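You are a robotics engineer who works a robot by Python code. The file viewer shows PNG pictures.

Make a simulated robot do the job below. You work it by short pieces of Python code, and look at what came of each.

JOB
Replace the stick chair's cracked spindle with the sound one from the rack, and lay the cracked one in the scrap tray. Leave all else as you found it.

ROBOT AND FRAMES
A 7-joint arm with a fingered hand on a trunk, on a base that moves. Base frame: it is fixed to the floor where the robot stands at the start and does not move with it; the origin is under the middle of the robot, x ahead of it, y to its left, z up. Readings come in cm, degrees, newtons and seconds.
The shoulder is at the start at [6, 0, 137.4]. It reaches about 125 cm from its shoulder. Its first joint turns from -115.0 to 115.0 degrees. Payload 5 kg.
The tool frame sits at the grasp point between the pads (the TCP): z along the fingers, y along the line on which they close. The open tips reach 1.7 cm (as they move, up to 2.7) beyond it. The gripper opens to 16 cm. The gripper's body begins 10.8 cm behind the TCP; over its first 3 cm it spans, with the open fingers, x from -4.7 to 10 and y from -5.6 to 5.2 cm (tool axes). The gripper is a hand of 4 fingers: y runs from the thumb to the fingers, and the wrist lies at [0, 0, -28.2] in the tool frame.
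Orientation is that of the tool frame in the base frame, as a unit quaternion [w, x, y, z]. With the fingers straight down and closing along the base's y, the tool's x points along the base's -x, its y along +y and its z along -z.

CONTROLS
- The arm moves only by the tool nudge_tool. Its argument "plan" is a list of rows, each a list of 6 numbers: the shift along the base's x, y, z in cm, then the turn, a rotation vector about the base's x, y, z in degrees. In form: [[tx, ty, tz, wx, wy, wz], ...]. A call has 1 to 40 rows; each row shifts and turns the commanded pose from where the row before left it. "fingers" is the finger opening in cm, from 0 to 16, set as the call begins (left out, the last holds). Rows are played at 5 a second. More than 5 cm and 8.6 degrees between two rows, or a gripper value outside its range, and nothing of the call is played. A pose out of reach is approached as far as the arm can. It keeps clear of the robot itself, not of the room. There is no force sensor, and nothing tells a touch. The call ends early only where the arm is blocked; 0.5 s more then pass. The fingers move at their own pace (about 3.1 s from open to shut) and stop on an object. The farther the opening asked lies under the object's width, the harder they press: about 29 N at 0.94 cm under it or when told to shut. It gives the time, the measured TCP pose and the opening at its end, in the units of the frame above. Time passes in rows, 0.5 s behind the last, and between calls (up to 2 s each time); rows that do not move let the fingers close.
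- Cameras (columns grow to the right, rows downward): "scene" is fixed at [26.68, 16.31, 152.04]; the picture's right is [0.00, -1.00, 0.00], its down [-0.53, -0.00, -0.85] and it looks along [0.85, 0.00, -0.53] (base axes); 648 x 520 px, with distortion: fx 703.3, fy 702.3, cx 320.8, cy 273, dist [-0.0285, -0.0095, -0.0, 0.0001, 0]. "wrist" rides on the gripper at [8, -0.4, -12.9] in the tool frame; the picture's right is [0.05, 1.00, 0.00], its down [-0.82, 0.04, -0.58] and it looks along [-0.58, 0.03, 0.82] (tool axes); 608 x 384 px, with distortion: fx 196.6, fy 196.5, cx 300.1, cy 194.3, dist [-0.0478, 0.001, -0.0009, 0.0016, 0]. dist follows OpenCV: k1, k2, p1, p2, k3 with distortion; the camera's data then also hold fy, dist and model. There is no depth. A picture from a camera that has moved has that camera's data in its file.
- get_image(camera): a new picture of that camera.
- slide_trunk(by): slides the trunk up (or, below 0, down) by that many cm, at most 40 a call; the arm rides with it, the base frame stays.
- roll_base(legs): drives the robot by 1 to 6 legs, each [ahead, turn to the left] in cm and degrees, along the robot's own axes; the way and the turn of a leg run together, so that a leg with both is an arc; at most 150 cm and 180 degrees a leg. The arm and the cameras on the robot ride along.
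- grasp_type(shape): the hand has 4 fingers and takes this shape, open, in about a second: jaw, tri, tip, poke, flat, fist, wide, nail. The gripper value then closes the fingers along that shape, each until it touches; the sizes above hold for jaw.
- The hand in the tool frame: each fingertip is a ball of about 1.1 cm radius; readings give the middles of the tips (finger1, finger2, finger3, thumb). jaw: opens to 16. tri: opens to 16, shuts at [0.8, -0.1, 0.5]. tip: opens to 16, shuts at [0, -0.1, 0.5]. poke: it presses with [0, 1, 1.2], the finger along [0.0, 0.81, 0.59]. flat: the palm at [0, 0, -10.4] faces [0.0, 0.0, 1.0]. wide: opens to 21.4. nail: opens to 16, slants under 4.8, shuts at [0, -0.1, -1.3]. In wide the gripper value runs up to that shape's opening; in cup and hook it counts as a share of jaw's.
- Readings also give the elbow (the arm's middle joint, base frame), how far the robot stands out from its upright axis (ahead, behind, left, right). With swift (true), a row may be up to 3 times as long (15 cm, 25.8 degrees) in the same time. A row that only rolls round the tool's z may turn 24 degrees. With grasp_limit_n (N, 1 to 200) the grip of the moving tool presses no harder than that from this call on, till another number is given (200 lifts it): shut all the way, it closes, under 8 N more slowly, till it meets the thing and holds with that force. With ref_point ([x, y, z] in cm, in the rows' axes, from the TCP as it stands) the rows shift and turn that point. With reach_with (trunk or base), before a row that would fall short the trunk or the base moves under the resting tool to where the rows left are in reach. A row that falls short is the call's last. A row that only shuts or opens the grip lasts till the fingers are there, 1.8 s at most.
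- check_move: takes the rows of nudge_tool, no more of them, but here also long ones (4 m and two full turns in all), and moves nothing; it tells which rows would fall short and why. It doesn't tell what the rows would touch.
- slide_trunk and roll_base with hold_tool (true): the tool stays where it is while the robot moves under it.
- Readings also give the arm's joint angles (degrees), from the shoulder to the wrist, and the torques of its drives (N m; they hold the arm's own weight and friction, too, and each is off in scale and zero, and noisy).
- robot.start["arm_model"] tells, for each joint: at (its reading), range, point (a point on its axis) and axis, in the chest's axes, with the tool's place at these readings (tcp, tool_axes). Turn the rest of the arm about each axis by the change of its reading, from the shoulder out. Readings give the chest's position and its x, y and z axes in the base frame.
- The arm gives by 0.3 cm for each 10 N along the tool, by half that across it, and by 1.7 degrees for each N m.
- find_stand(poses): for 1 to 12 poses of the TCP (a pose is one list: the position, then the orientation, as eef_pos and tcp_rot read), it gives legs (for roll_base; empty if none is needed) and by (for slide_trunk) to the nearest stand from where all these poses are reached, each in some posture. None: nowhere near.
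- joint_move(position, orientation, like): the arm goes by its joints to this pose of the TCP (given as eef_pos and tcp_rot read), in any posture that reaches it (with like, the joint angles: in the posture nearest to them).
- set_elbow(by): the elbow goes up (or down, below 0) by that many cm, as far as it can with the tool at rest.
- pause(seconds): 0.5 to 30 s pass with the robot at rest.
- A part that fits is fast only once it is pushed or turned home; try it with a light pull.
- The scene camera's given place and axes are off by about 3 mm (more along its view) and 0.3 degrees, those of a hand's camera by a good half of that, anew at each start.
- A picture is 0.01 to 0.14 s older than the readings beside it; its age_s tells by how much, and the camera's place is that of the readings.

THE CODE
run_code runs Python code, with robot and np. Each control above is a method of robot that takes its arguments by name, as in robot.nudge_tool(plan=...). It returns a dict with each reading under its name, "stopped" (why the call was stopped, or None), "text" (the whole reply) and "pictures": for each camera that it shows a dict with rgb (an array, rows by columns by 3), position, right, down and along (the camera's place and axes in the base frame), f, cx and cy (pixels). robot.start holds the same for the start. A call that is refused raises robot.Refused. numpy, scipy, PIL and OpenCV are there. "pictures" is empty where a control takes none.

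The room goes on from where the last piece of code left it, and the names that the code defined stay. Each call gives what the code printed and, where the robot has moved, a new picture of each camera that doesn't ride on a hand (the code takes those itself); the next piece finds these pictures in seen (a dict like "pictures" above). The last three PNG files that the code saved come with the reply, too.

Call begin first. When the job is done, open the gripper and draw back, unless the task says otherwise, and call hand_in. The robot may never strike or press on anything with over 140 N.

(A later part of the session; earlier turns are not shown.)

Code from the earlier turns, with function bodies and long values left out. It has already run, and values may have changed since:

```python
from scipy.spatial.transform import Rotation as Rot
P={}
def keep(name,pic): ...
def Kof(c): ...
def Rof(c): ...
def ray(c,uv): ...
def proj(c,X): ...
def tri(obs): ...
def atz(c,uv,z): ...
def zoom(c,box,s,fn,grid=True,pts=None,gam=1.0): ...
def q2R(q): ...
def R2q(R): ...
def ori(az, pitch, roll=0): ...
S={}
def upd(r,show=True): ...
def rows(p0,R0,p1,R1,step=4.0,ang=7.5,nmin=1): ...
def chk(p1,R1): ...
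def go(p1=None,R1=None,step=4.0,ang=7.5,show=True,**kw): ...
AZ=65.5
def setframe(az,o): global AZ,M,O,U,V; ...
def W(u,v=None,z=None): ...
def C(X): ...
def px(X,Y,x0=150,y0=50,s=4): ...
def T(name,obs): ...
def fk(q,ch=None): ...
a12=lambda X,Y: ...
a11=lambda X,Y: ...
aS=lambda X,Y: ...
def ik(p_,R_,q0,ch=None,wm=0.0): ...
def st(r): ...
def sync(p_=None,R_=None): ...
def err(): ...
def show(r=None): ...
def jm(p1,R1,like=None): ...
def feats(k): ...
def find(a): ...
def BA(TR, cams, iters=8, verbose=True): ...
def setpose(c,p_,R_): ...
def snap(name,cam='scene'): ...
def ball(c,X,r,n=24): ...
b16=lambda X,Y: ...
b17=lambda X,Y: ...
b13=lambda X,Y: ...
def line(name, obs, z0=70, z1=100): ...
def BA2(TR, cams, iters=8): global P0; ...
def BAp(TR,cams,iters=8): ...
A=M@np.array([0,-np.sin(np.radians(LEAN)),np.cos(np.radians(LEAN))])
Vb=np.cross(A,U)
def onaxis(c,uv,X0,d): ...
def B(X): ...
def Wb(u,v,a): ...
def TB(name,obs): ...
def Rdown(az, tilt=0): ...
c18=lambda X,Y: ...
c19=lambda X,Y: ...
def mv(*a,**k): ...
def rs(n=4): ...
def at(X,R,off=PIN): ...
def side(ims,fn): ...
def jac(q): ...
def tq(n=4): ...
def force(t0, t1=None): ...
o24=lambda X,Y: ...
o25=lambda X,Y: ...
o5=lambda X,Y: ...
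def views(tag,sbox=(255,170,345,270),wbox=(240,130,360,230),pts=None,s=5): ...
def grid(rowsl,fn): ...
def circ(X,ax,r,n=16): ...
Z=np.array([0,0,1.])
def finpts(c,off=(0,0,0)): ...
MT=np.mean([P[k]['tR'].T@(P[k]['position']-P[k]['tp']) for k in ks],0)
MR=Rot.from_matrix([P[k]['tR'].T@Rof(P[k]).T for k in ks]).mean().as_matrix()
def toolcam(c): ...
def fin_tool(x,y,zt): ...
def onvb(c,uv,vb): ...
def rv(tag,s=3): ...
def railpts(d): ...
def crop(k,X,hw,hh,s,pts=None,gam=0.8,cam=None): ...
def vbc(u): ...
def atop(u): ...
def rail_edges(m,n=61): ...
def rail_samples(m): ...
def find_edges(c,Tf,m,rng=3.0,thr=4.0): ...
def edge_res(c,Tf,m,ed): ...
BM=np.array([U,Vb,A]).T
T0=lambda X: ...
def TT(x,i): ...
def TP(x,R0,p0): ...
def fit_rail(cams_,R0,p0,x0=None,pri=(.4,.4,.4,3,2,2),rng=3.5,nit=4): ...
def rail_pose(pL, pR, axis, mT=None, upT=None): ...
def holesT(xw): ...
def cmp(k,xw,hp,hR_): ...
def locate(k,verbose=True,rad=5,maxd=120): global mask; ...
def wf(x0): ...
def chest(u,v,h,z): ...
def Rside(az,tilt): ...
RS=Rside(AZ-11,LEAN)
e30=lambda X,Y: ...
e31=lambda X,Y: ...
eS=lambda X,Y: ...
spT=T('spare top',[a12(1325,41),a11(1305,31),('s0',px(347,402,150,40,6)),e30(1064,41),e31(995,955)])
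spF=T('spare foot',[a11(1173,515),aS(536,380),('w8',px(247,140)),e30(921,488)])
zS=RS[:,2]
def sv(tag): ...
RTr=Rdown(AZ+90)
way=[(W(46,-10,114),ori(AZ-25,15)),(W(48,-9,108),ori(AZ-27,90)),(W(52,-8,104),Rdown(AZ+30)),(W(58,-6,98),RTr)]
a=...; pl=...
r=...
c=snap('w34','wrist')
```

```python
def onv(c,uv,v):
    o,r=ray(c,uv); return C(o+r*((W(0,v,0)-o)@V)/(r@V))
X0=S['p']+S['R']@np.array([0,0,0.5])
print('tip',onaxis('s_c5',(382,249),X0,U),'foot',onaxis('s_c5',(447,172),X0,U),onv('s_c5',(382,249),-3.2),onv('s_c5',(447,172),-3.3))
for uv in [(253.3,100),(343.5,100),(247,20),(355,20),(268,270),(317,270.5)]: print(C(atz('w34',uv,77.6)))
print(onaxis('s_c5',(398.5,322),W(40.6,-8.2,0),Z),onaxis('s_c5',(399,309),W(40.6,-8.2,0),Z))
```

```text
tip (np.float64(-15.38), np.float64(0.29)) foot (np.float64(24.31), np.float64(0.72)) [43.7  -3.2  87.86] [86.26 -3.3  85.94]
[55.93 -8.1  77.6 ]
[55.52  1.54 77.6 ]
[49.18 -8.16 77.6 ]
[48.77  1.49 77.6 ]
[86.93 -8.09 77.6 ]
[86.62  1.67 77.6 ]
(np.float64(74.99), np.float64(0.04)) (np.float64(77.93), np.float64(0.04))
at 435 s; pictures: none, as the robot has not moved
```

```python
mv(W(59.5,-3.35,82),step=1.5,wait=1); mv(W(59.5,-3.35,80),step=1,wait=1); rs(3)
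mv(W(59.5,-3.3,79),step=1,wait=1); t0=tq(3)
for z in (78.2,77.6,77.1):
    mv(W(59.5,-3.3,z),step=0.3,wait=1); f=force(t0,tq(2)); print(z,f)
    if f[2]<-3: break
ims=[zoom(snap('w35','wrist'),(200,0,420,320),2.5,None,gam=0.7),zoom(snap('s_c6'),(330,170,490,330),5,None,gam=0.7)]
side(ims,'a.png')
```

```text
t 436.3 uvz [59.38 -3.27 81.67] err [-0.12  0.08 -0.33] [-0.   -0.   -0.43] w 1.27 J [25.3, 66.5, -14.9, 47.0, 14.7, 67.9, -37.4] T [0.15, -52.47, -3.2, -14.21, -0.2, -0.43, 0.22] 
t 437.0 uvz [59.39 -3.11 79.79] err [-0.11  0.24 -0.21] [-0.   -0.   -0.43] w 1.27 J [25.4, 67.5, -14.7, 47.3, 14.8, 66.5, -37.4] T [-0.23, -53.12, -3.44, -14.83, -0.13, -0.26, 0.28] 
rs [-0.1   0.15 -0.28] [-0.   -0.   -0.39]
t 437.7 uvz [59.63 -3.32 78.91] err [ 0.13 -0.02 -0.09] [-0.   -0.   -0.04] w 1.27 J [25.5, 68.0, -14.6, 47.4, 14.8, 66.0, -37.6] T [-1.12, -52.27, -2.44, -14.83, -0.1, -0.25, 0.29] 
t 439.5 uvz [59.49 -3.24 78.15] err [-0.01  0.06 -0.05] [-0.   -0.   -0.04] w 1.27 J [25.6, 68.5, -14.5, 47.2, 14.8, 65.6, -37.6] T [0.12, -53.7, -0.57, -15.14, -0.13, -0.41, 0.23] 
78.2 [-0.1  0.1 -0.2]
t 441.1 uvz [59.65 -3.19 77.52] err [ 0.15  0.11 -0.08] [-0.   -0.   -0.04] w 1.27 J [25.7, 69.0, -14.4, 47.0, 14.8, 65.4, -37.6] T [-0.19, -52.57, -1.38, -13.99, -0.3, -0.25, 0.11] 
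77.6 [0.4 0.3 0.4]
t 442.6 uvz [59.72 -3.39 77.06] err [ 0.22 -0.09 -0.04] [-0.   -0.   -0.04] w 1.25 J [25.7, 69.3, -14.4, 47.1, 14.8, 64.9, -37.6] T [-0.26, -53.78, -2.16, -14.9, -0.12, -0.26, 0.27] 
77.1 [-0.   0.   0.4]
at 443 s; pictures: scene, a.png
```

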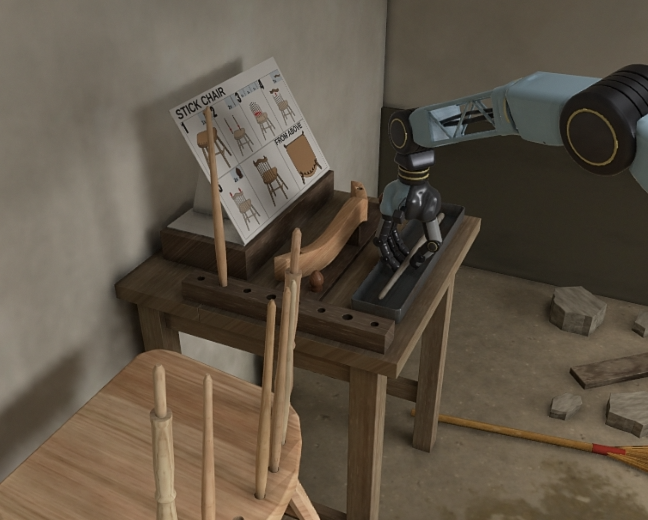

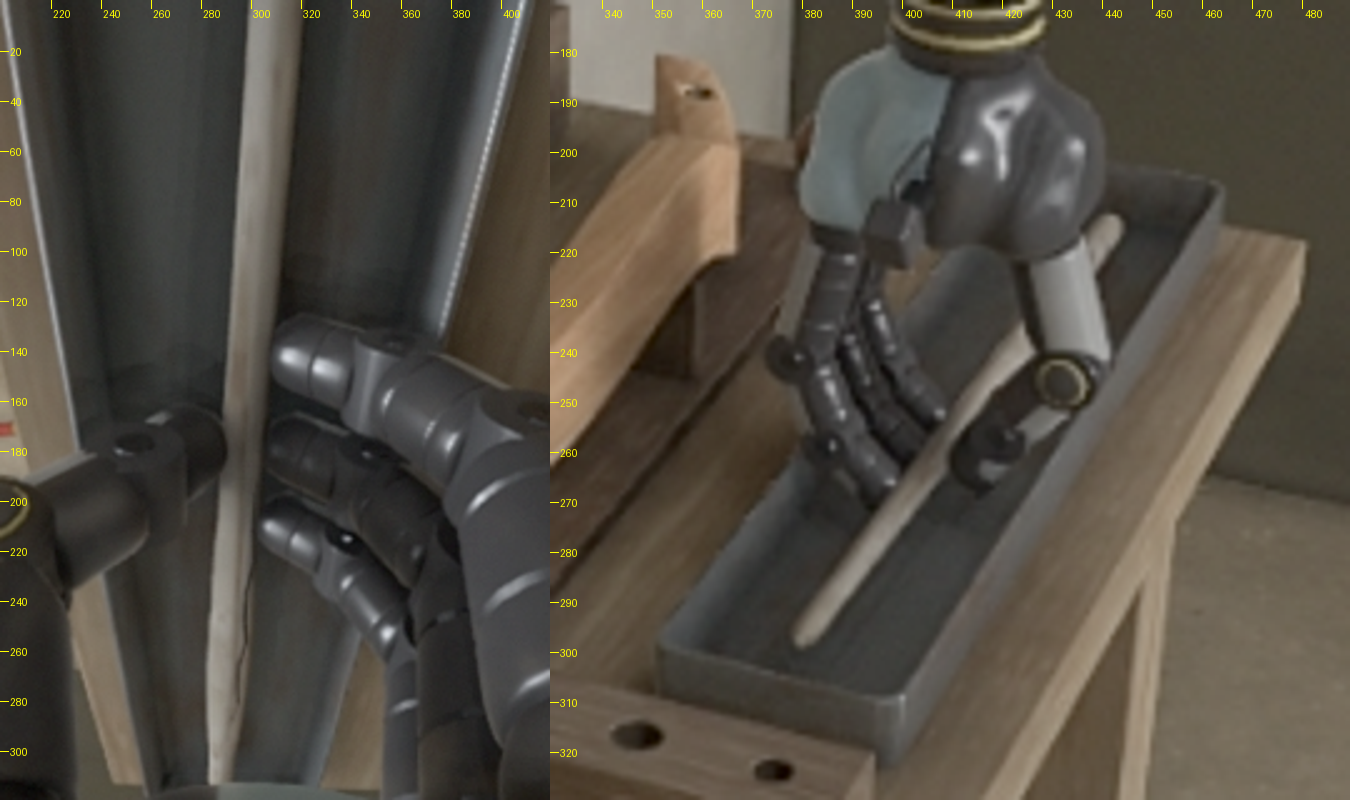

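```python
mv(W(59.5,-3.3,76.8),step=0.3,wait=1); print(force(t0,tq(2)))
mv(fingers=2.3,wait=8); print(force(t0,tq(2)))
mv(W(59.5,-3.3,82),step=1)
mv(W(59.5,-4,92),step=2.5,wait=2)
ims=[zoom(snap('w35','wrist'),(200,0,420,320),2.5,None,gam=0.7),zoom(snap('s_c6'),(330,170,490,330),5,None,gam=0.7)]
side(ims,'a.png')
```

```text
t 443.7 uvz [59.61 -3.25 76.84] err [0.11 0.05 0.04] [-0.   -0.   -0.04] w 1.25 J [25.7, 69.4, -14.3, 47.0, 14.8, 64.9, -37.6] T [0.99, -53.8, -2.0, -14.54, -0.2, -0.33, 0.34] 
[ 0.1  0.2 -0. ]
t 447.0 uvz [59.55 -3.39 76.92] err [ 0.05 -0.09  0.12] [0.11 0.02 0.07] w 2.1 J [25.7, 69.2, -14.3, 47.5, 14.8, 64.6, -37.7] T [-0.87, -51.35, -1.86, -15.07, 0.13, -0.73, 0.27] 
[-0.3  2.2 -1.8]
t 449.2 uvz [59.69 -3.28 81.94] err [ 0.19  0.02 -0.06] [ 0.14 -0.09 -0.04] w 2.28 J [25.6, 66.2, -14.4, 47.2, 14.2, 67.8, -37.3] T [0.61, -51.15, -3.9, -14.77, -0.13, -0.21, 0.22] 
t 450.7 uvz [59.45 -4.22 92.  ] err [-0.05 -0.22  0.  ] [ 0.02 -0.11  0.07] w 2.28 J [25.7, 60.0, -14.5, 46.9, 12.9, 74.3, -37.1] T [0.26, -50.89, -1.73, -15.06, -0.23, -0.08, 0.27]
at 451 s; pictures: scene, a.png
```

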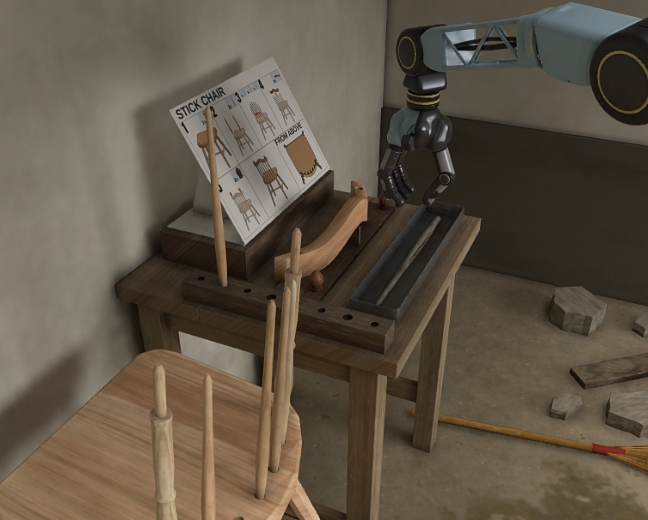

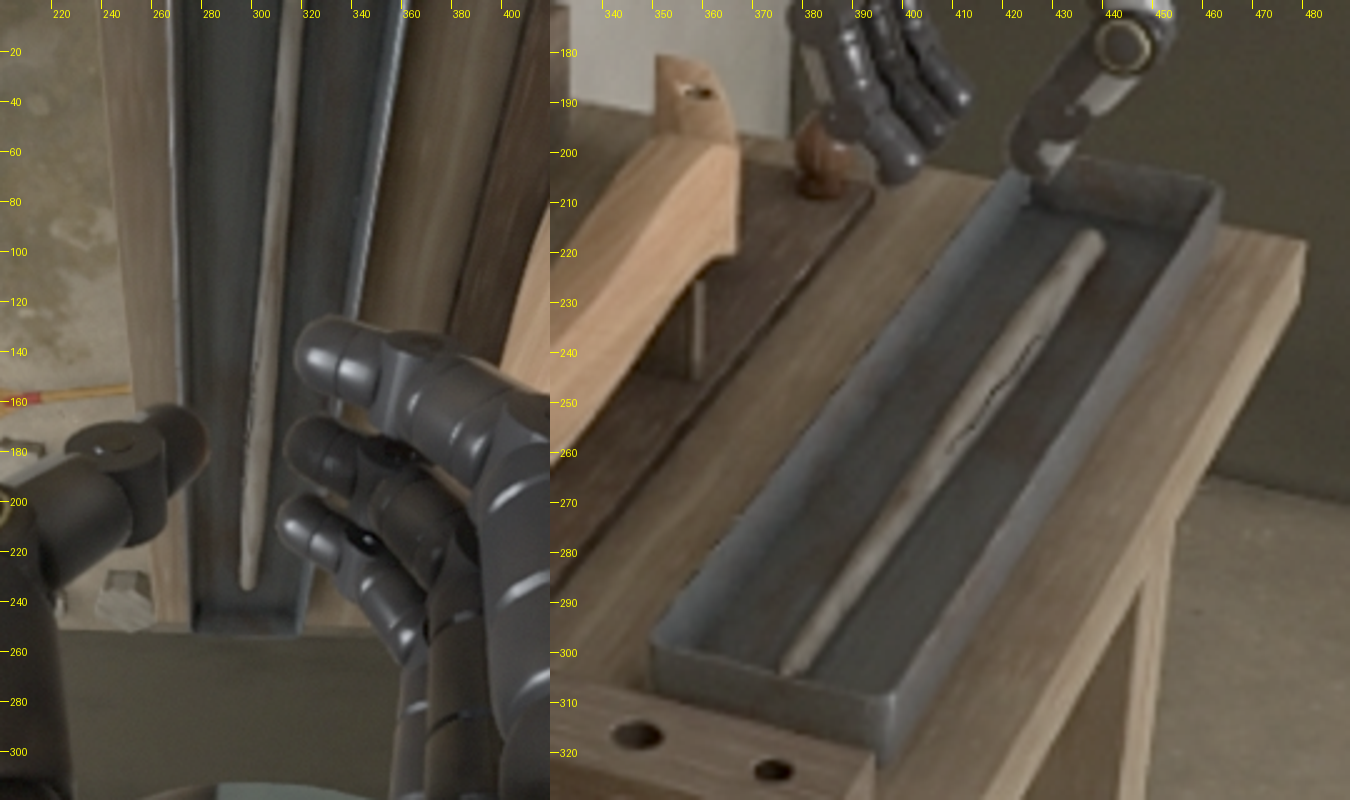

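```python
mv(W(58,-6,98),RTr,fingers=3.6)
mv(W(48,-9,108),ori(AZ-33,90),ang=7)
mv(W(46,-10,114),ori(AZ-33,25),ang=6)
RSp=ori(AZ,0)
r=robot.check_move(plan=rows(S['cp'],S['cR'],W(36,0,105),RSp,4,7)+rows(W(36,0,105),RSp,W(34,12,91.5),RSp,4,7)+rows(W(34,12,91.5),RSp,W(34,25,91.5),RSp,4,7)); print(r['text'][:200])
```

```text
t 451.7 uvz [58.07 -5.94 98.03] err [0.07 0.06 0.03] [-0.11 -0.02  0.04] w 3.52 J [24.5, 54.3, -16.0, 50.9, 13.2, 76.2, -38.0] T [0.83, -47.71, -2.92, -16.23, -0.39, -0.3, 0.19] 
t 455.8 uvz [ 48.18  -9.11 108.16] err [ 0.18 -0.11  0.16] [0.25 0.06 0.27] w 3.53 J [5.3, 44.7, -41.3, 64.8, 28.3, 79.7, 79.4] T [1.44, -42.03, -7.22, -13.3, -0.19, -0.16, 0.07] 
t 458.8 uvz [ 46.2  -10.13 113.91] err [ 0.2  -0.13 -0.09] [ 0.16 -0.2  -0.03] w 3.53 J [19.0, 15.3, -3.7, 118.4, 24.7, -20.2, 71.5] T [0.85, -27.33, 0.73, -14.99, -0.52, -2.25, 0.08] 
every row is in reach
fingertips at the last pose, as now bent (base frame): [[143.4, 34.1, 94.6], [143.4, 34.2, 91.6], [143.3, 34.1, 88.6], [137.9, 36.4, 91.6]]
at 459 s; pictures: scene
```

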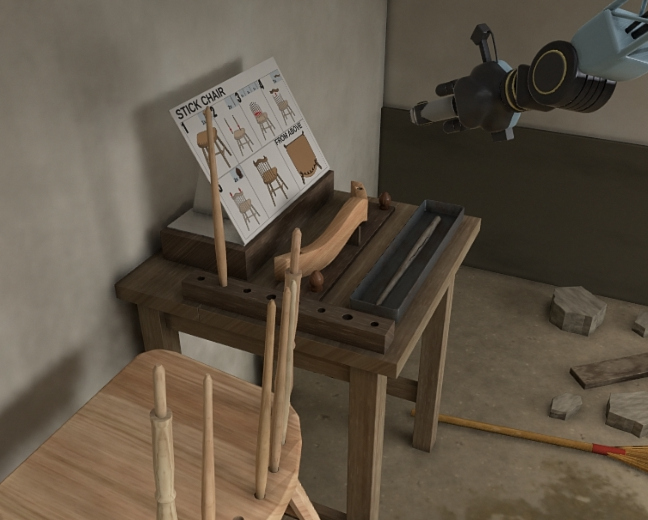

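```python
mv(W(36,0,105),RSp)
mv(W(34,11,93),step=3)
GS=W(33.95,25.25,92.3)
for d in (10,8,6): mv(at(GS-d*V,RSp),wait=1,step=2)
rs(3)
mv(at(GS-4*V,RSp),wait=2)
c=snap('w36','wrist'); locate('w36')
side([zoom(c,(200,20,400,320),3,None,gam=0.8,pts=[spF+(spT-spF)*t for t in np.linspace(0,1,15)]),zoom(snap('s_n0'),(170,90,370,320),4,None,gam=0.8)],'a.png')
```

```text
t 460.4 uvz [ 36.26   0.1  105.21] err [0.26 0.1  0.21] [-0.14  0.09 -0.07] w 3.53 J [30.8, 37.9, 7.7, 115.8, -28.4, -64.0, 98.1] T [-0.47, -35.57, 2.64, -10.41, 0.14, -2.51, -0.02] 
t 462.1 uvz [34.29 10.95 93.24] err [ 0.29 -0.05  0.24] [0.11 0.02 0.04] w 3.53 J [25.2, 55.4, 8.3, 98.7, -23.9, -63.3, 94.1] T [-0.76, -44.21, 2.43, -10.58, 0.11, -2.25, 0.17] 
t 463.0 uvz [34.34 14.65 92.4 ] err [ 0.29 -0.1   0.1 ] [-0.07  0.04 -0.03] w 3.53 J [24.3, 58.5, 8.7, 92.1, -23.8, -59.8, 94.6] T [-0.89, -45.71, 4.24, -12.25, 0.04, -2.31, 0.14] 
t 463.8 uvz [34.28 16.74 92.43] err [ 0.23 -0.01  0.13] [-0.2   0.13 -0.03] w 3.53 J [23.8, 59.8, 9.0, 88.7, -23.7, -57.7, 95.0] T [-0.02, -47.5, 4.14, -11.0, -0.07, -2.54, 0.01] 
t 464.7 uvz [34.32 18.56 92.45] err [ 0.27 -0.19  0.15] [-0.02  0.11  0.04] w 3.53 J [22.7, 61.2, 8.4, 85.1, -23.6, -55.7, 96.1] T [-0.05, -47.41, 3.96, -12.24, -0.09, -2.16, 0.05] 
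rs [ 0.26 -0.1   0.13] [-0.1   0.1  -0.01]
t 465.7 uvz [34.1  20.93 92.08] err [ 0.05  0.18 -0.22] [-0.04 -0.01  0.16] w 3.53 J [22.0, 63.0, 8.7, 81.1, -23.4, -53.5, 96.3] T [-1.03, -48.73, 3.43, -13.51, -0.09, -2.22, 0.27] 
w36 155 near 152 [-0.02 -0.13 -0.16  0.14  0.    0.16] sd [0.02 0.03 0.04 0.06 0.03 0.03] med 0.3484450960847738
at 466 s; pictures: scene, a.png
```

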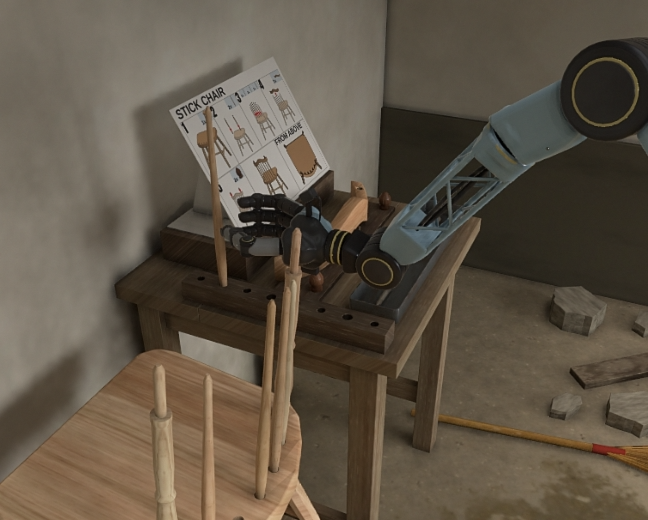

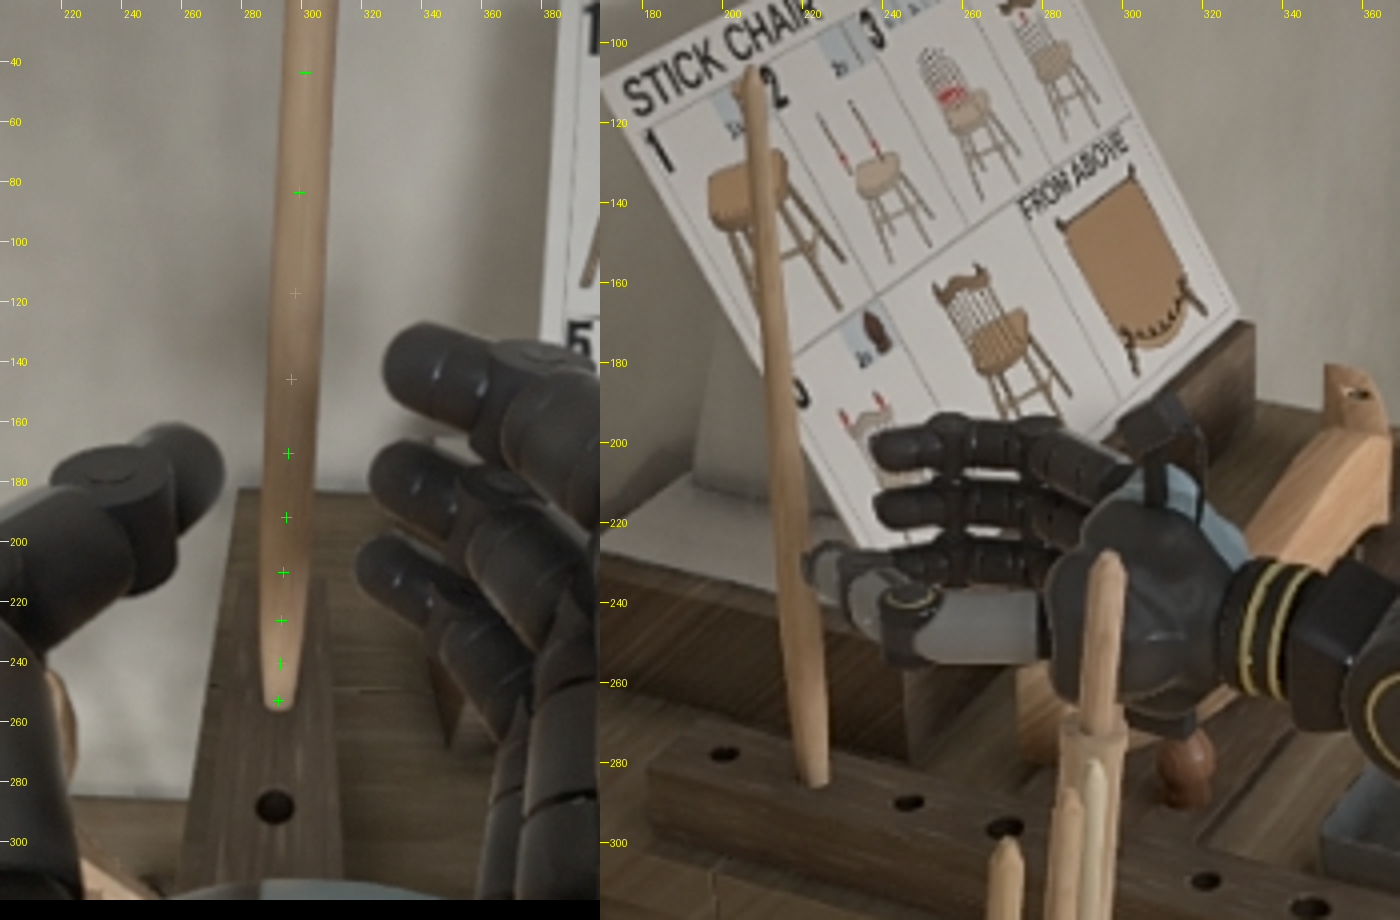

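```python
GS2=GS-0.1*U
mv(at(GS2-1.5*V,RSp),step=1,wait=1)
mv(at(GS2,RSp),step=0.7,wait=2)
c=snap('w37','wrist'); dx=locate('w37'); s_=snap('s_n1')
print('tcp by landmarks',C(c['position']+M@dx[:3]-Rot.from_rotvec(M@np.radians(dx[3:])).as_matrix()@Rof(c).T@MR.T@MT),'cmd',C(S['cp']))
tp=S['cp']+np.array(S['r']['fingertips'])@S['cR'].T
side([zoom(toolcam(c),(230,80,370,320),4,None,gam=0.8,pts=[[x,0,0.5] for x in (6,3,0,-3,-8,-14)]),zoom(s_,(180,160,290,300),7,None,gam=0.7,pts=ball(s_,tp[3],1.25,12)+ball(s_,tp[0],1.05,12)+[GS])],'a.png')
```

```text
t 466.8 uvz [34.15 23.19 92.41] err [ 0.2  -0.06  0.11] [0.07 0.02 0.05] w 3.53 J [21.4, 64.8, 9.0, 76.3, -23.8, -50.7, 97.1] T [-0.63, -49.84, 4.0, -13.88, 0.05, -2.41, 0.18] 
t 467.9 uvz [34.03 24.62 92.27] err [ 0.08 -0.13 -0.03] [0.07 0.02 0.05] w 3.53 J [21.0, 66.0, 9.2, 73.5, -24.0, -49.0, 97.5] T [0.21, -50.18, 3.32, -13.61, 0.12, -2.41, 0.2] 
w37 106 near 105 [-0.03  0.1   0.02  0.03  0.04 -0.01] sd [0.03 0.03 0.04 0.07 0.04 0.04] med 0.38350711869594534
tcp by landmarks [33.99 24.84 92.24] cmd [33.95 24.75 92.3 ]
at 468 s; pictures: scene, a.png
```

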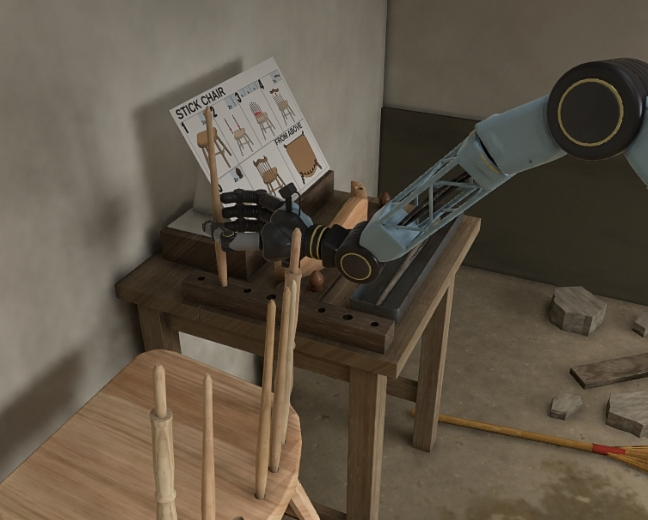

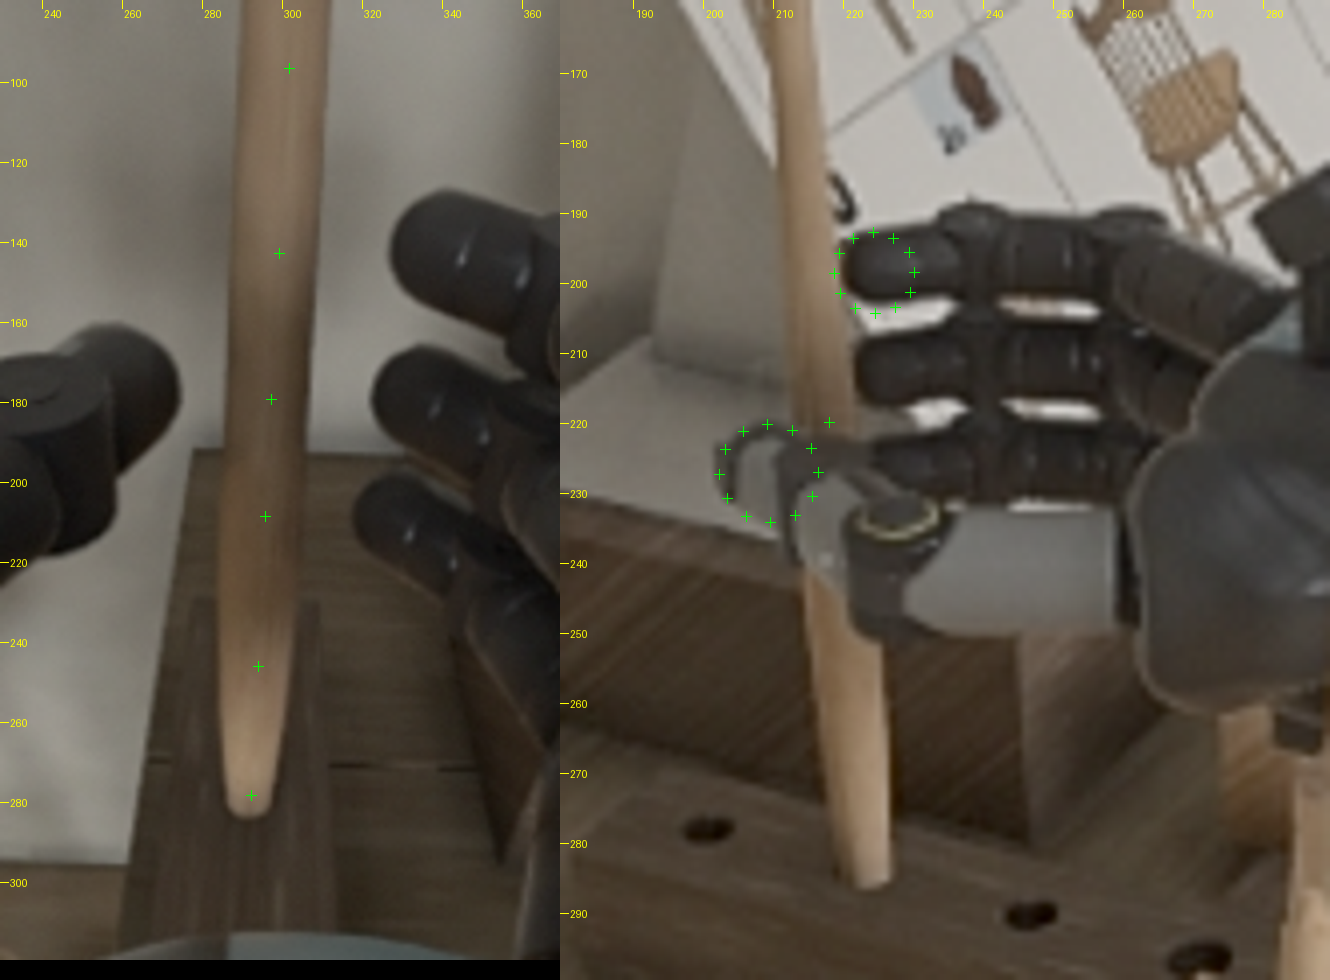

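```python
mv(S['cp']-0.08*U+0.04*V,wait=1)
t0=tq(4)
mv(fingers=0,grasp_limit_n=18,wait=12); print(S['r']['fingertips'],force(t0,tq(3)))
g3=S['cp'].copy()
def nv(tag): return [zoom(snap('s_'+tag),(170,40,290,300),3.4,None,gam=0.8),zoom(snap('w_'+tag,'wrist'),(230,60,370,320),3.4,None,gam=0.8)]
ims=nv('n2')
for d in (0.6,2,4,6.5):
    mv(g3+d*Z,step=0.3,wait=1); f=force(t0,tq(2)); print(d,f)
    if np.abs(f).max()>12: break
ims+=nv('n3'); side(ims,'a.png')
```

```text
t 468.6 uvz [33.88 24.77 92.41] err [ 0.01 -0.02  0.11] [ 0.03 -0.05 -0.02] w 3.53 J [20.9, 66.1, 9.2, 73.3, -23.9, -48.9, 97.4] T [-0.19, -51.0, 3.73, -13.92, 0.02, -2.34, 0.18] 
t 473.3 uvz [33.9  24.78 92.41] err [ 0.03 -0.01  0.11] [0.07 0.02 0.05] w 1.21 J [20.9, 66.1, 9.2, 73.3, -23.9, -48.9, 97.4] T [0.34, -49.49, 4.13, -14.23, 0.15, -2.5, 0.19] 
[[3.02, 1.53, 0.58], [-0.01, 1.54, 0.62], [-3.0, 1.65, 0.59], [0.04, -1.87, 0.36]] [ 0.3  0.1 -0.3]
t 474.9 uvz [33.98 24.88 92.82] err [ 0.11  0.09 -0.08] [0.07 0.02 0.05] w 1.21 J [20.9, 65.7, 9.3, 73.4, -23.9, -48.6, 97.5] T [-0.38, -49.6, 4.07, -12.65, 0.11, -2.51, 0.27] 
0.6 [0.3 0.4 0.1]
t 476.9 uvz [33.84 24.58 94.15] err [-0.03 -0.21 -0.15] [ 0.1  -0.1  -0.07] w 1.21 J [21.0, 64.3, 9.5, 74.2, -23.8, -48.0, 97.5] T [-1.87, -51.37, 4.17, -14.0, 0.14, -2.64, 0.07] 
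2 [ 0.1 -0.7  0.2]
t 479.6 uvz [33.78 24.8  96.35] err [-0.09  0.01  0.05] [0.07 0.02 0.05] w 1.21 J [21.2, 62.5, 9.8, 74.9, -24.0, -46.8, 97.8] T [-0.75, -49.87, 3.4, -14.47, 0.13, -2.45, 0.1] 
4 [0.1 1.2 0.1]
t 482.2 uvz [33.79 24.8  98.9 ] err [-0.08  0.01  0.1 ] [ 0.01  0.06 -0.13] w 1.21 J [20.8, 60.3, 9.2, 75.5, -24.0, -45.7, 99.0] T [-0.9, -49.54, 3.49, -14.73, 0.2, -2.56, 0.26] 
6.5 [0.3 1.1 0.2]
at 483 s; pictures: scene, a.png
```

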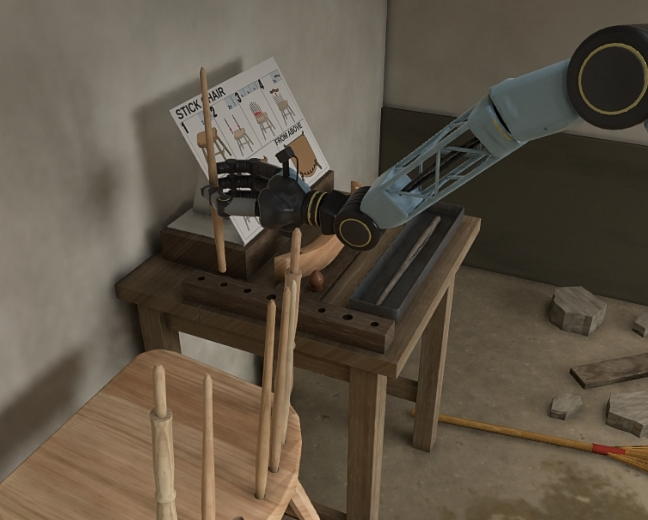

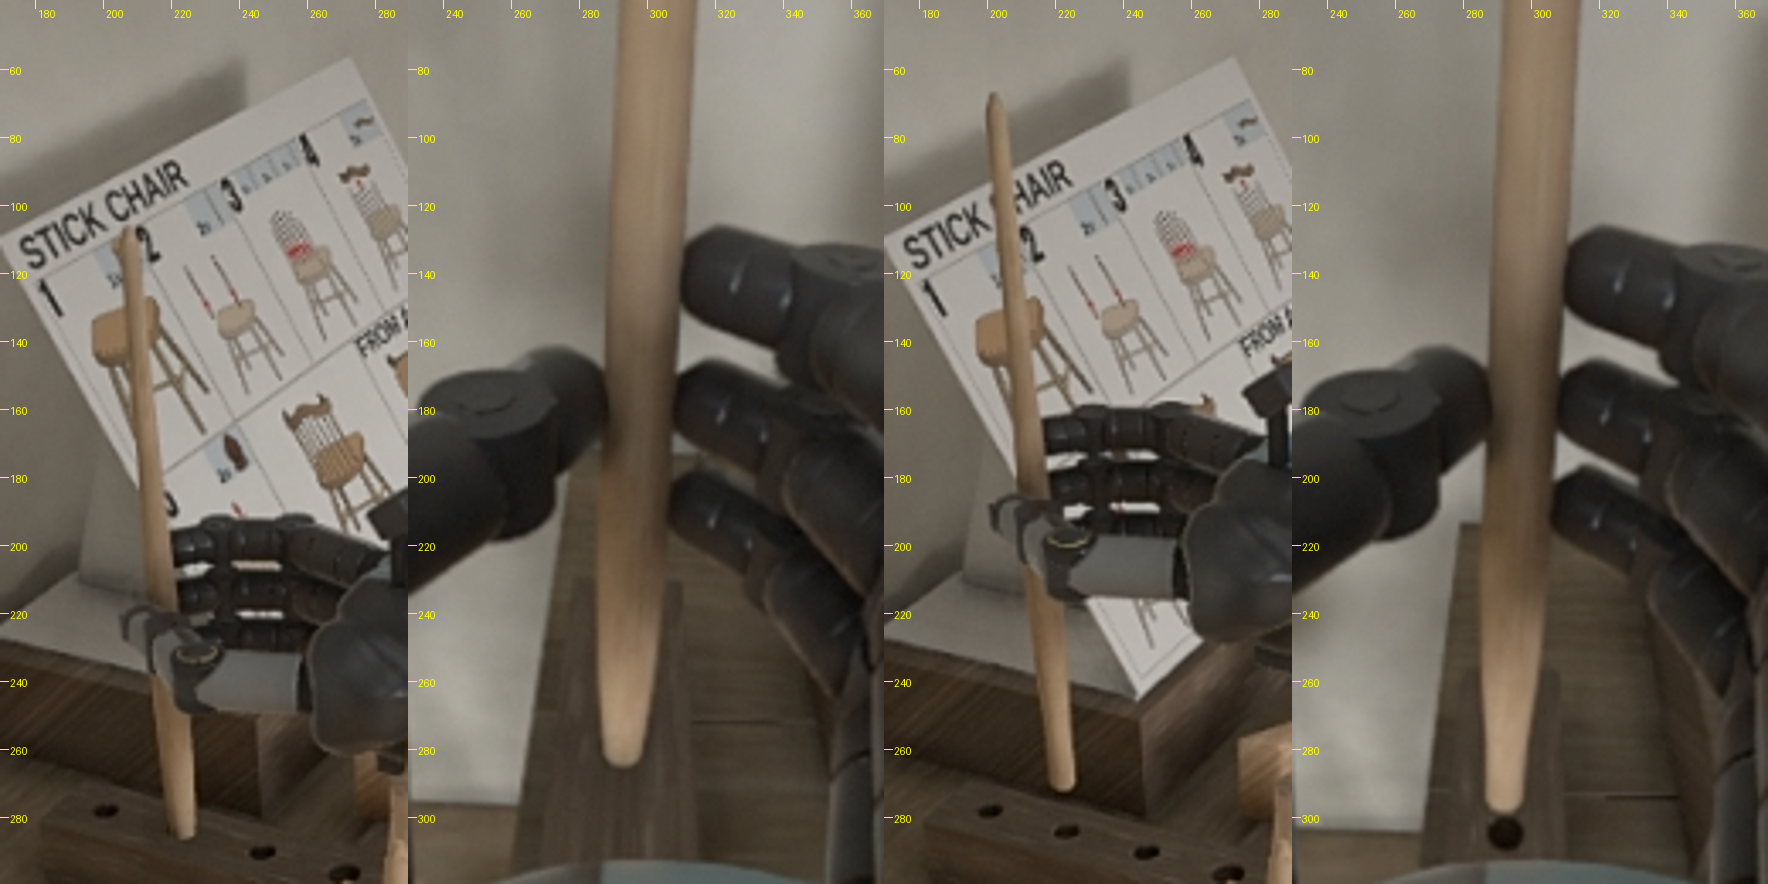

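```python
mv(W(34,22,103),step=2)
mv(W(33,-13,105),step=3); assert S['r']['width']>1.0
mv(W(0,-14,103),ori(AZ-8,0),step=3); assert S['r']['width']>1.0
H2=Wb(-5.49,-4.5,-39.6)
PN=np.array([0,0,0.5])
def above(h,dz=0): return H2+(17.8+h)*A-RS@PN-dz*zS
mv(above(8,9),RS,step=2.5,wait=2)
snap('s_n4');snap('w_n4','wrist')
mv(above(3,7),step=2,wait=1); mv(above(3,5),step=2,wait=1); mv(above(3,4),step=2,wait=1)
rs(3)
mv(above(2.5,3),wait=2)
c=snap('w_n5','wrist'); locate('w_n5'); s_=snap('s_n5')
ax=[S['cp']+S['cR']@np.array([x,0,0.5]) for x in (-17.8,21.4)]
side([zoom(c,(240,220,350,320),7,None,gam=0.8,pts=[H2,ax[0]]),zoom(s_,(200,260,320,520),3.6,None,gam=0.8,pts=[H2]+ax)],'a.png')
```

```text
t 483.9 uvz [ 33.88  22.2  102.94] err [-0.12  0.2  -0.06] [-0.04 -0.01  0.16] w 1.21 J [22.1, 54.7, 9.7, 81.6, -24.1, -46.0, 99.1] T [-0.75, -47.44, 4.05, -16.68, -0.06, -2.51, 0.3] 
t 486.7 uvz [ 32.88 -13.16 105.05] err [-0.12 -0.16  0.05] [ 0.03 -0.05 -0.02] w 1.22 J [29.4, 30.3, 1.9, 134.4, -29.5, -76.0, 96.7] T [-0.34, -31.09, 2.7, -6.99, -0.01, -2.58, 0.26] 
t 489.6 uvz [ -0.17 -13.7  102.9 ] err [-0.17  0.3  -0.1 ] [-0.01 -0.29  0.16] w 1.22 J [-2.1, 34.1, 22.0, 138.4, 27.0, -87.2, 74.6] T [0.17, -30.58, 3.44, -6.95, -0.89, -2.36, 0.17] 
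t 491.3 uvz [ -7.47 -12.52  92.18] err [-0.16 -0.13  0.03] [ 0.29 -0.39  0.35] w 1.22 J [-11.4, 54.6, 21.5, 126.7, 31.4, -104.7, 75.6] T [0.16, -36.14, 4.06, -3.42, -0.83, -2.33, 0.17] 
t 492.4 uvz [-7.14 -9.85 87.5 ] err [-0.22  0.08  0.14] [ 0.24 -0.45  0.27] w 1.22 J [-11.5, 60.4, 19.2, 121.4, 28.6, -104.5, 76.3] T [0.47, -39.79, 4.11, -2.73, -0.76, -2.37, 0.25] 
t 493.3 uvz [-6.79 -8.04 87.65] err [-0.25 -0.06  0.09] [ 0.06 -0.42  0.35] w 1.26 J [-10.8, 60.0, 18.8, 119.7, 27.7, -102.2, 75.6] T [1.14, -38.74, 5.59, -4.67, -0.89, -2.49, 0.35] 
t 494.0 uvz [-6.5  -7.11 87.69] err [-0.15 -0.11  0.03] [ 0.24 -0.45  0.27] w 1.24 J [-10.5, 60.1, 18.4, 118.6, 27.2, -101.2, 75.4] T [0.04, -40.5, 4.59, -4.95, -0.86, -2.28, 0.12] 
rs [-0.21 -0.03  0.09] [ 0.18 -0.44  0.3 ]
t 494.6 uvz [-6.14 -5.9  87.11] err [ 0.02  0.08 -0.15] [-0.06 -0.02 -0.13] w 1.24 J [-10.2, 60.8, 17.9, 117.2, 26.5, -100.2, 75.3] T [0.51, -39.78, 4.38, -4.88, -0.98, -2.24, 0.3] 
w_n5 96 near 0 [ 0.19  0.03  0.04  0.01  0.   -0.12] sd [0.12 0.16 0.19 0.12 0.08 0.1 ] med 0.22714967418811227
at 495 s; pictures: scene, a.png
```

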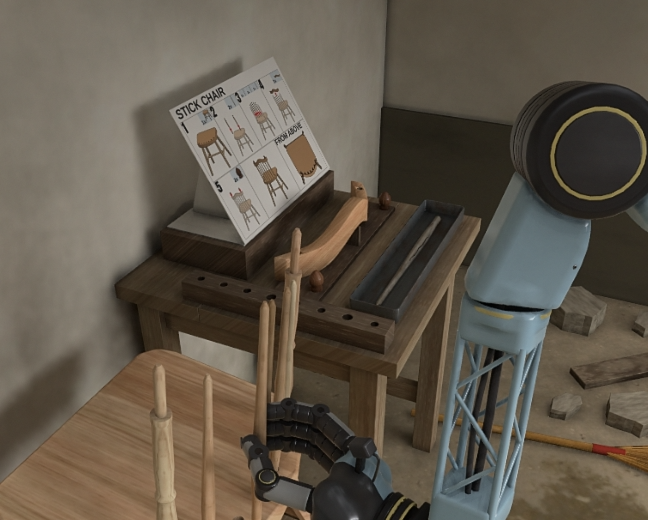

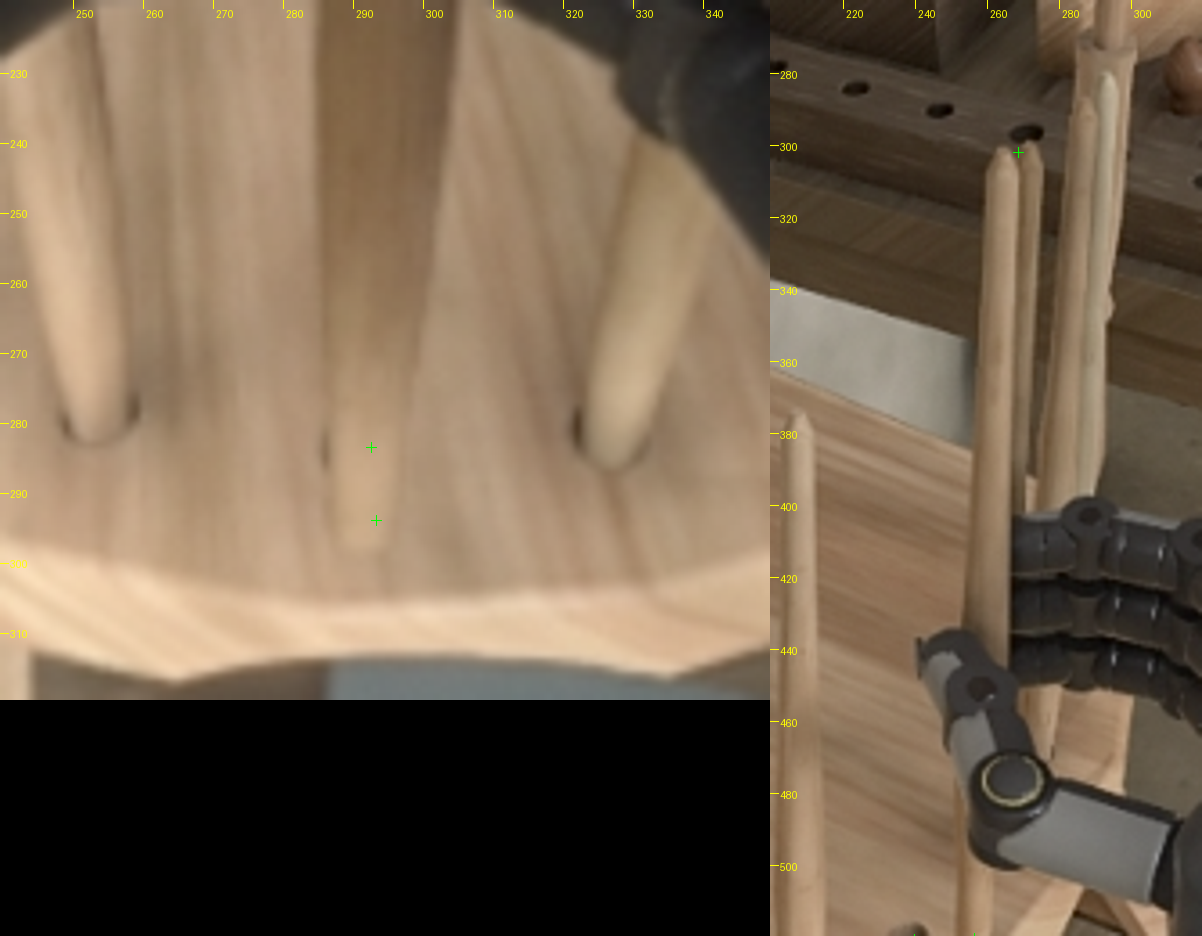

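```python
mv(above(4.5,0),step=1,wait=2)
c=snap('w_n6','wrist'); dx=locate('w_n6'); s_=snap('s_n6')
ax=[S['cp']+S['cR']@np.array([x,0,0.5]) for x in (-17.8,21.4)]
grid([[zoom(c,(260,255,325,320),9,None,gam=1.0,pts=[H2,ax[0]]),zoom(s_,(215,465,275,520),10,None,gam=1.0,pts=[H2]+ax),zoom(s_,(230,255,270,310),10,None,gam=0.8,pts=ax)],[zoom(c,(260,0,340,130),5,None,pts=[S['cp']+S['cR']@np.array([x,0,0.5]) for x in (4,6,8,10)]),zoom('s_c2',(215,465,275,520),10,None,pts=[H2])]],'a.png')
```

```text
t 495.9 uvz [-5.57 -2.92 89.44] err [ 0.02  0.33 -0.1 ] [-0.01  0.04 -0.06] w 1.24 J [-9.0, 58.4, 17.8, 115.3, 25.7, -95.9, 73.8] T [-0.39, -40.95, 4.29, -5.26, -0.78, -2.32, 0.07] 
w_n6 64 near 0 [ 0.12 -0.01 -0.25  0.18 -0.05  0.03] sd [0.11 0.06 0.13 0.12 0.04 0.06] med 0.18334839077347453
at 496 s; pictures: scene, a.png
```

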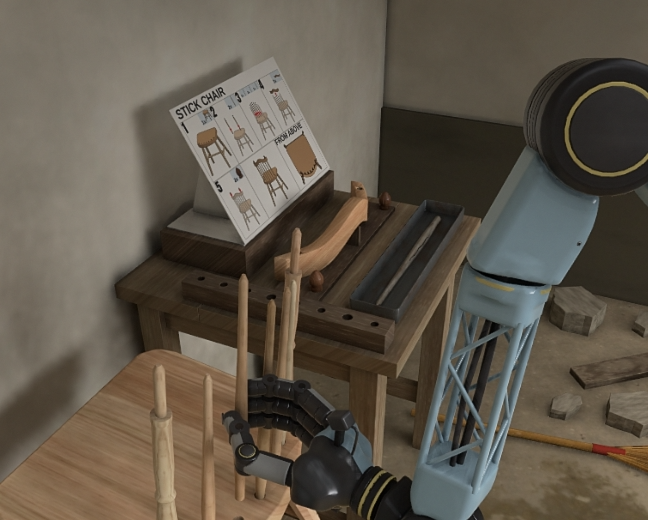

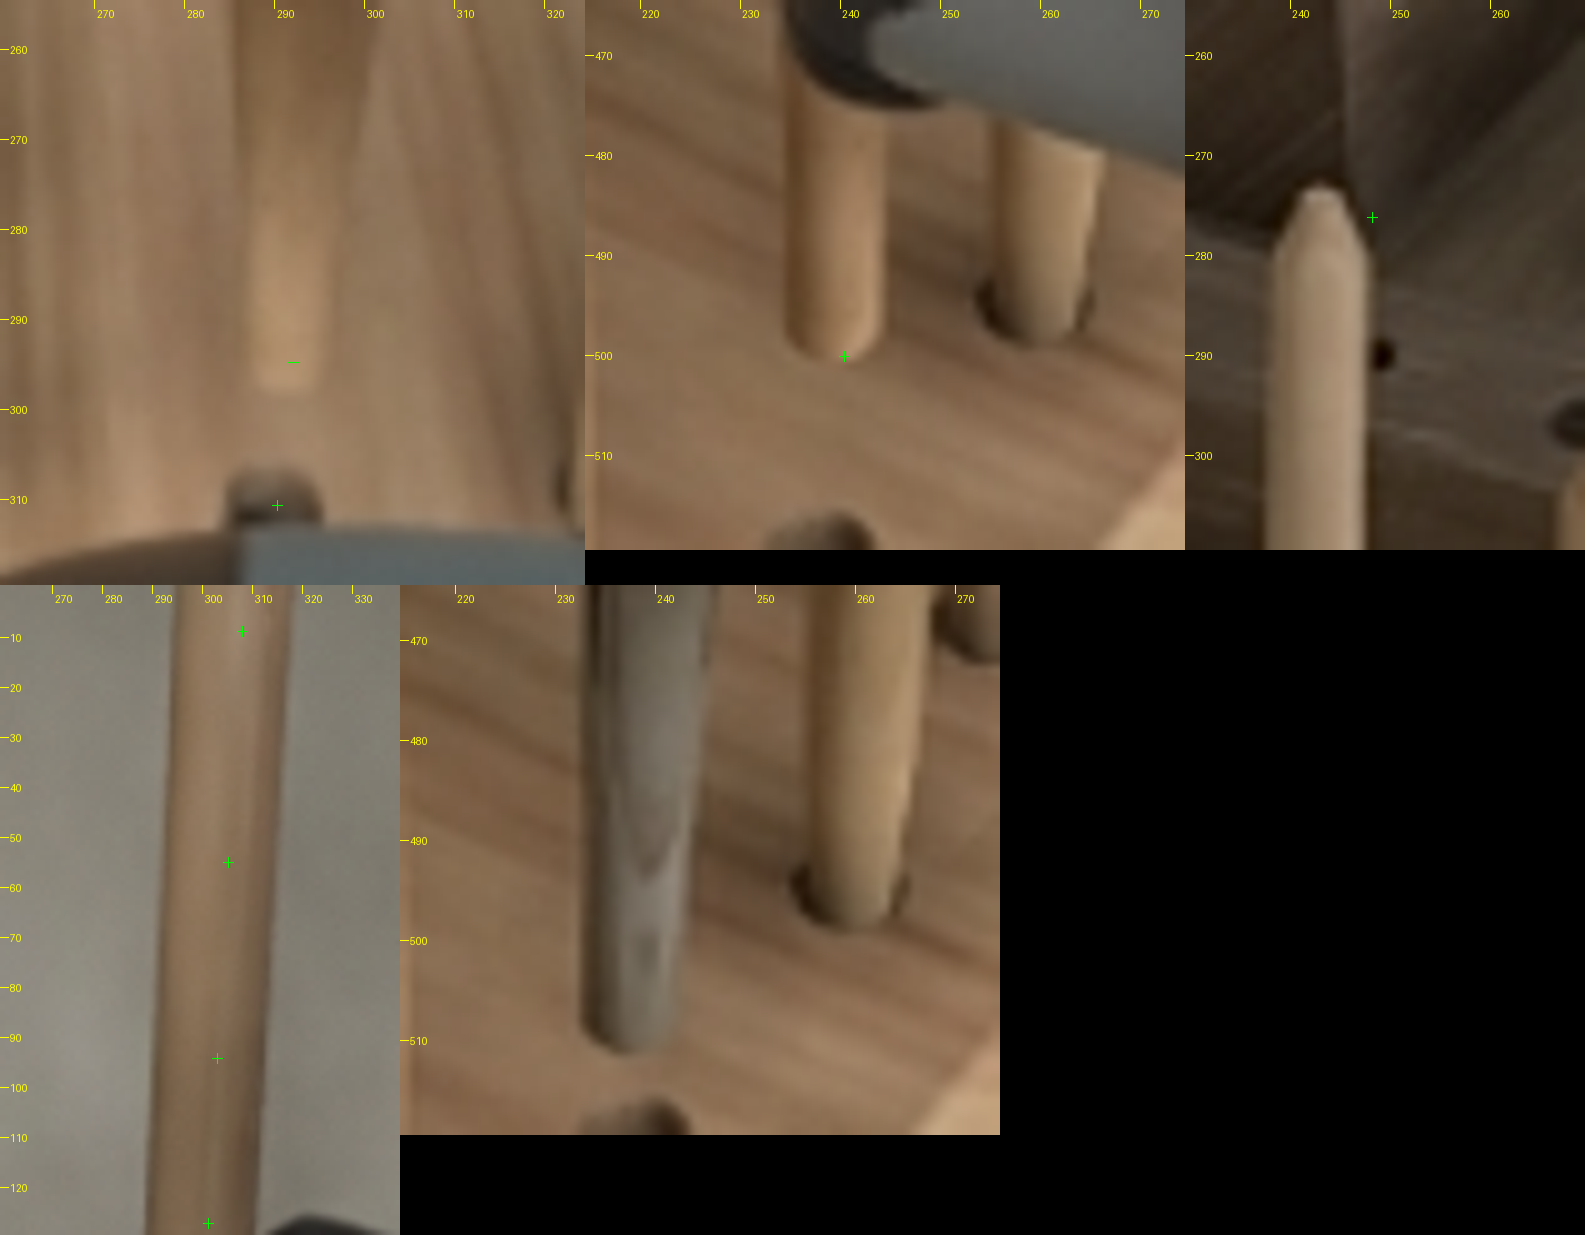

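```python
ft=TB('foot',[('s_n6',(239.3,497.6)),('w_n6',(291.2,294.6))])
ho=TB('hole',[('s_n6',(238.0,519.8)),('w_n6',(289.9,311.0))])
# top: on the scene ray, in the wrist camera's plane through the spindle's centreline
c=P['w_n6']; n=np.cross(ray(c,(306.0,10))[1],ray(c,(291.2,294.6))[1]); o,r=ray('s_n6',(243,274)); tp_=o+r*((c['position']-o)@n)/(r@n)
print('top',B(tp_),'len',np.linalg.norm(tp_-ft),'dir',(tp_-ft)@BM/np.linalg.norm(tp_-ft), 'foot-hole',(ft-ho)@BM)
print(proj('s_n6',H2),proj('s_n6',H2+4.5*A))
```

```text
foot [ -5.48  -4.45 -34.62] [[0.8, 1.0], [0.1, -1.6]]
hole [ -5.52  -4.35 -39.66] [[0.7, 0.7], [0.0, -1.1]]
top [-5.59 -3.87  4.12] len 38.74265134530169 dir [-0.    0.01  1.  ] foot-hole [ 0.04 -0.1   5.04]
[[239.73 520.48]] [[240.4  500.98]]
at 496 s; pictures: none, as the robot has not moved
```

```python
dR=Rot.from_rotvec(U*np.radians(0.8)).as_matrix()
pI=ft+dR@(S['cp']-ft)+0.08*Vb-0.03*U-5.04*A; RI=dR@S['cR']
mv(pI+1.2*A,RI,step=0.8,wait=2); t0=tq(4)
rowsl=[]
def iv(): return [zoom(snap('w_i','wrist'),(260,255,325,320),5,None),zoom(snap('s_i'),(215,470,275,520),6,None),zoom('s_i',(225,290,280,350),5,None,gam=0.8)]
rowsl.append(iv())
for h in (0.3,-0.3,-0.9,-1.6):
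    mv(pI+h*A,step=0.2,wait=1); f=force(t0,tq(3)); print(h,f)
    if h in(-0.3,-1.6) or np.abs(f).max()>5: rowsl.append(iv())
    if np.abs(f).max()>5: break
grid(rowsl,'a.png')
```

```text
t 497.9 uvz [-5.48 -3.02 85.61] err [ 0.14  0.01 -0.08] [-0.17  0.05  0.09] w 1.24 J [-9.5, 63.1, 16.7, 112.7, 24.4, -98.3, 75.1] T [0.22, -41.74, 4.67, -5.37, -0.83, -2.26, 0.5] 
t 500.4 uvz [-5.44 -2.86 84.77] err [ 0.17  0.08 -0.03] [-0.12  0.12  0.02] w 1.24 J [-9.6, 64.2, 16.6, 111.9, 24.2, -98.6, 75.2] T [-0.34, -42.2, 4.64, -5.16, -0.85, -2.45, 0.01] 
0.3 [0.4 1.7 0.1]
t 502.2 uvz [-5.49 -2.6  84.03] err [ 0.13  0.28 -0.17] [-0.24  0.09  0.27] w 1.24 J [-9.7, 64.9, 16.5, 111.4, 24.1, -98.7, 75.3] T [-0.46, -41.58, 3.49, -5.52, -0.74, -2.41, 0.32] 
-0.3 [ 0.1 -0.1 -0.2]
t 504.2 uvz [-5.49 -2.76 83.54] err [ 0.13  0.06 -0.06] [-0.07  0.19 -0.12] w 1.24 J [-9.8, 65.6, 16.4, 110.9, 24.0, -99.0, 75.5] T [-0.12, -41.25, 3.34, -4.74, -0.78, -2.57, 0.19] 
-0.9 [ 0.4 -0.1 -0.2]
t 506.3 uvz [-5.54 -2.7  82.73] err [ 0.08  0.05 -0.18] [-0.05  0.08 -0.16] w 1.25 J [-9.9, 66.5, 16.3, 110.3, 23.8, -99.1, 75.5] T [0.82, -42.45, 3.74, -3.89, -0.72, -2.4, 0.18] 
-1.6 [0.1 0.3 0.4]
at 507 s; pictures: scene, a.png
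```

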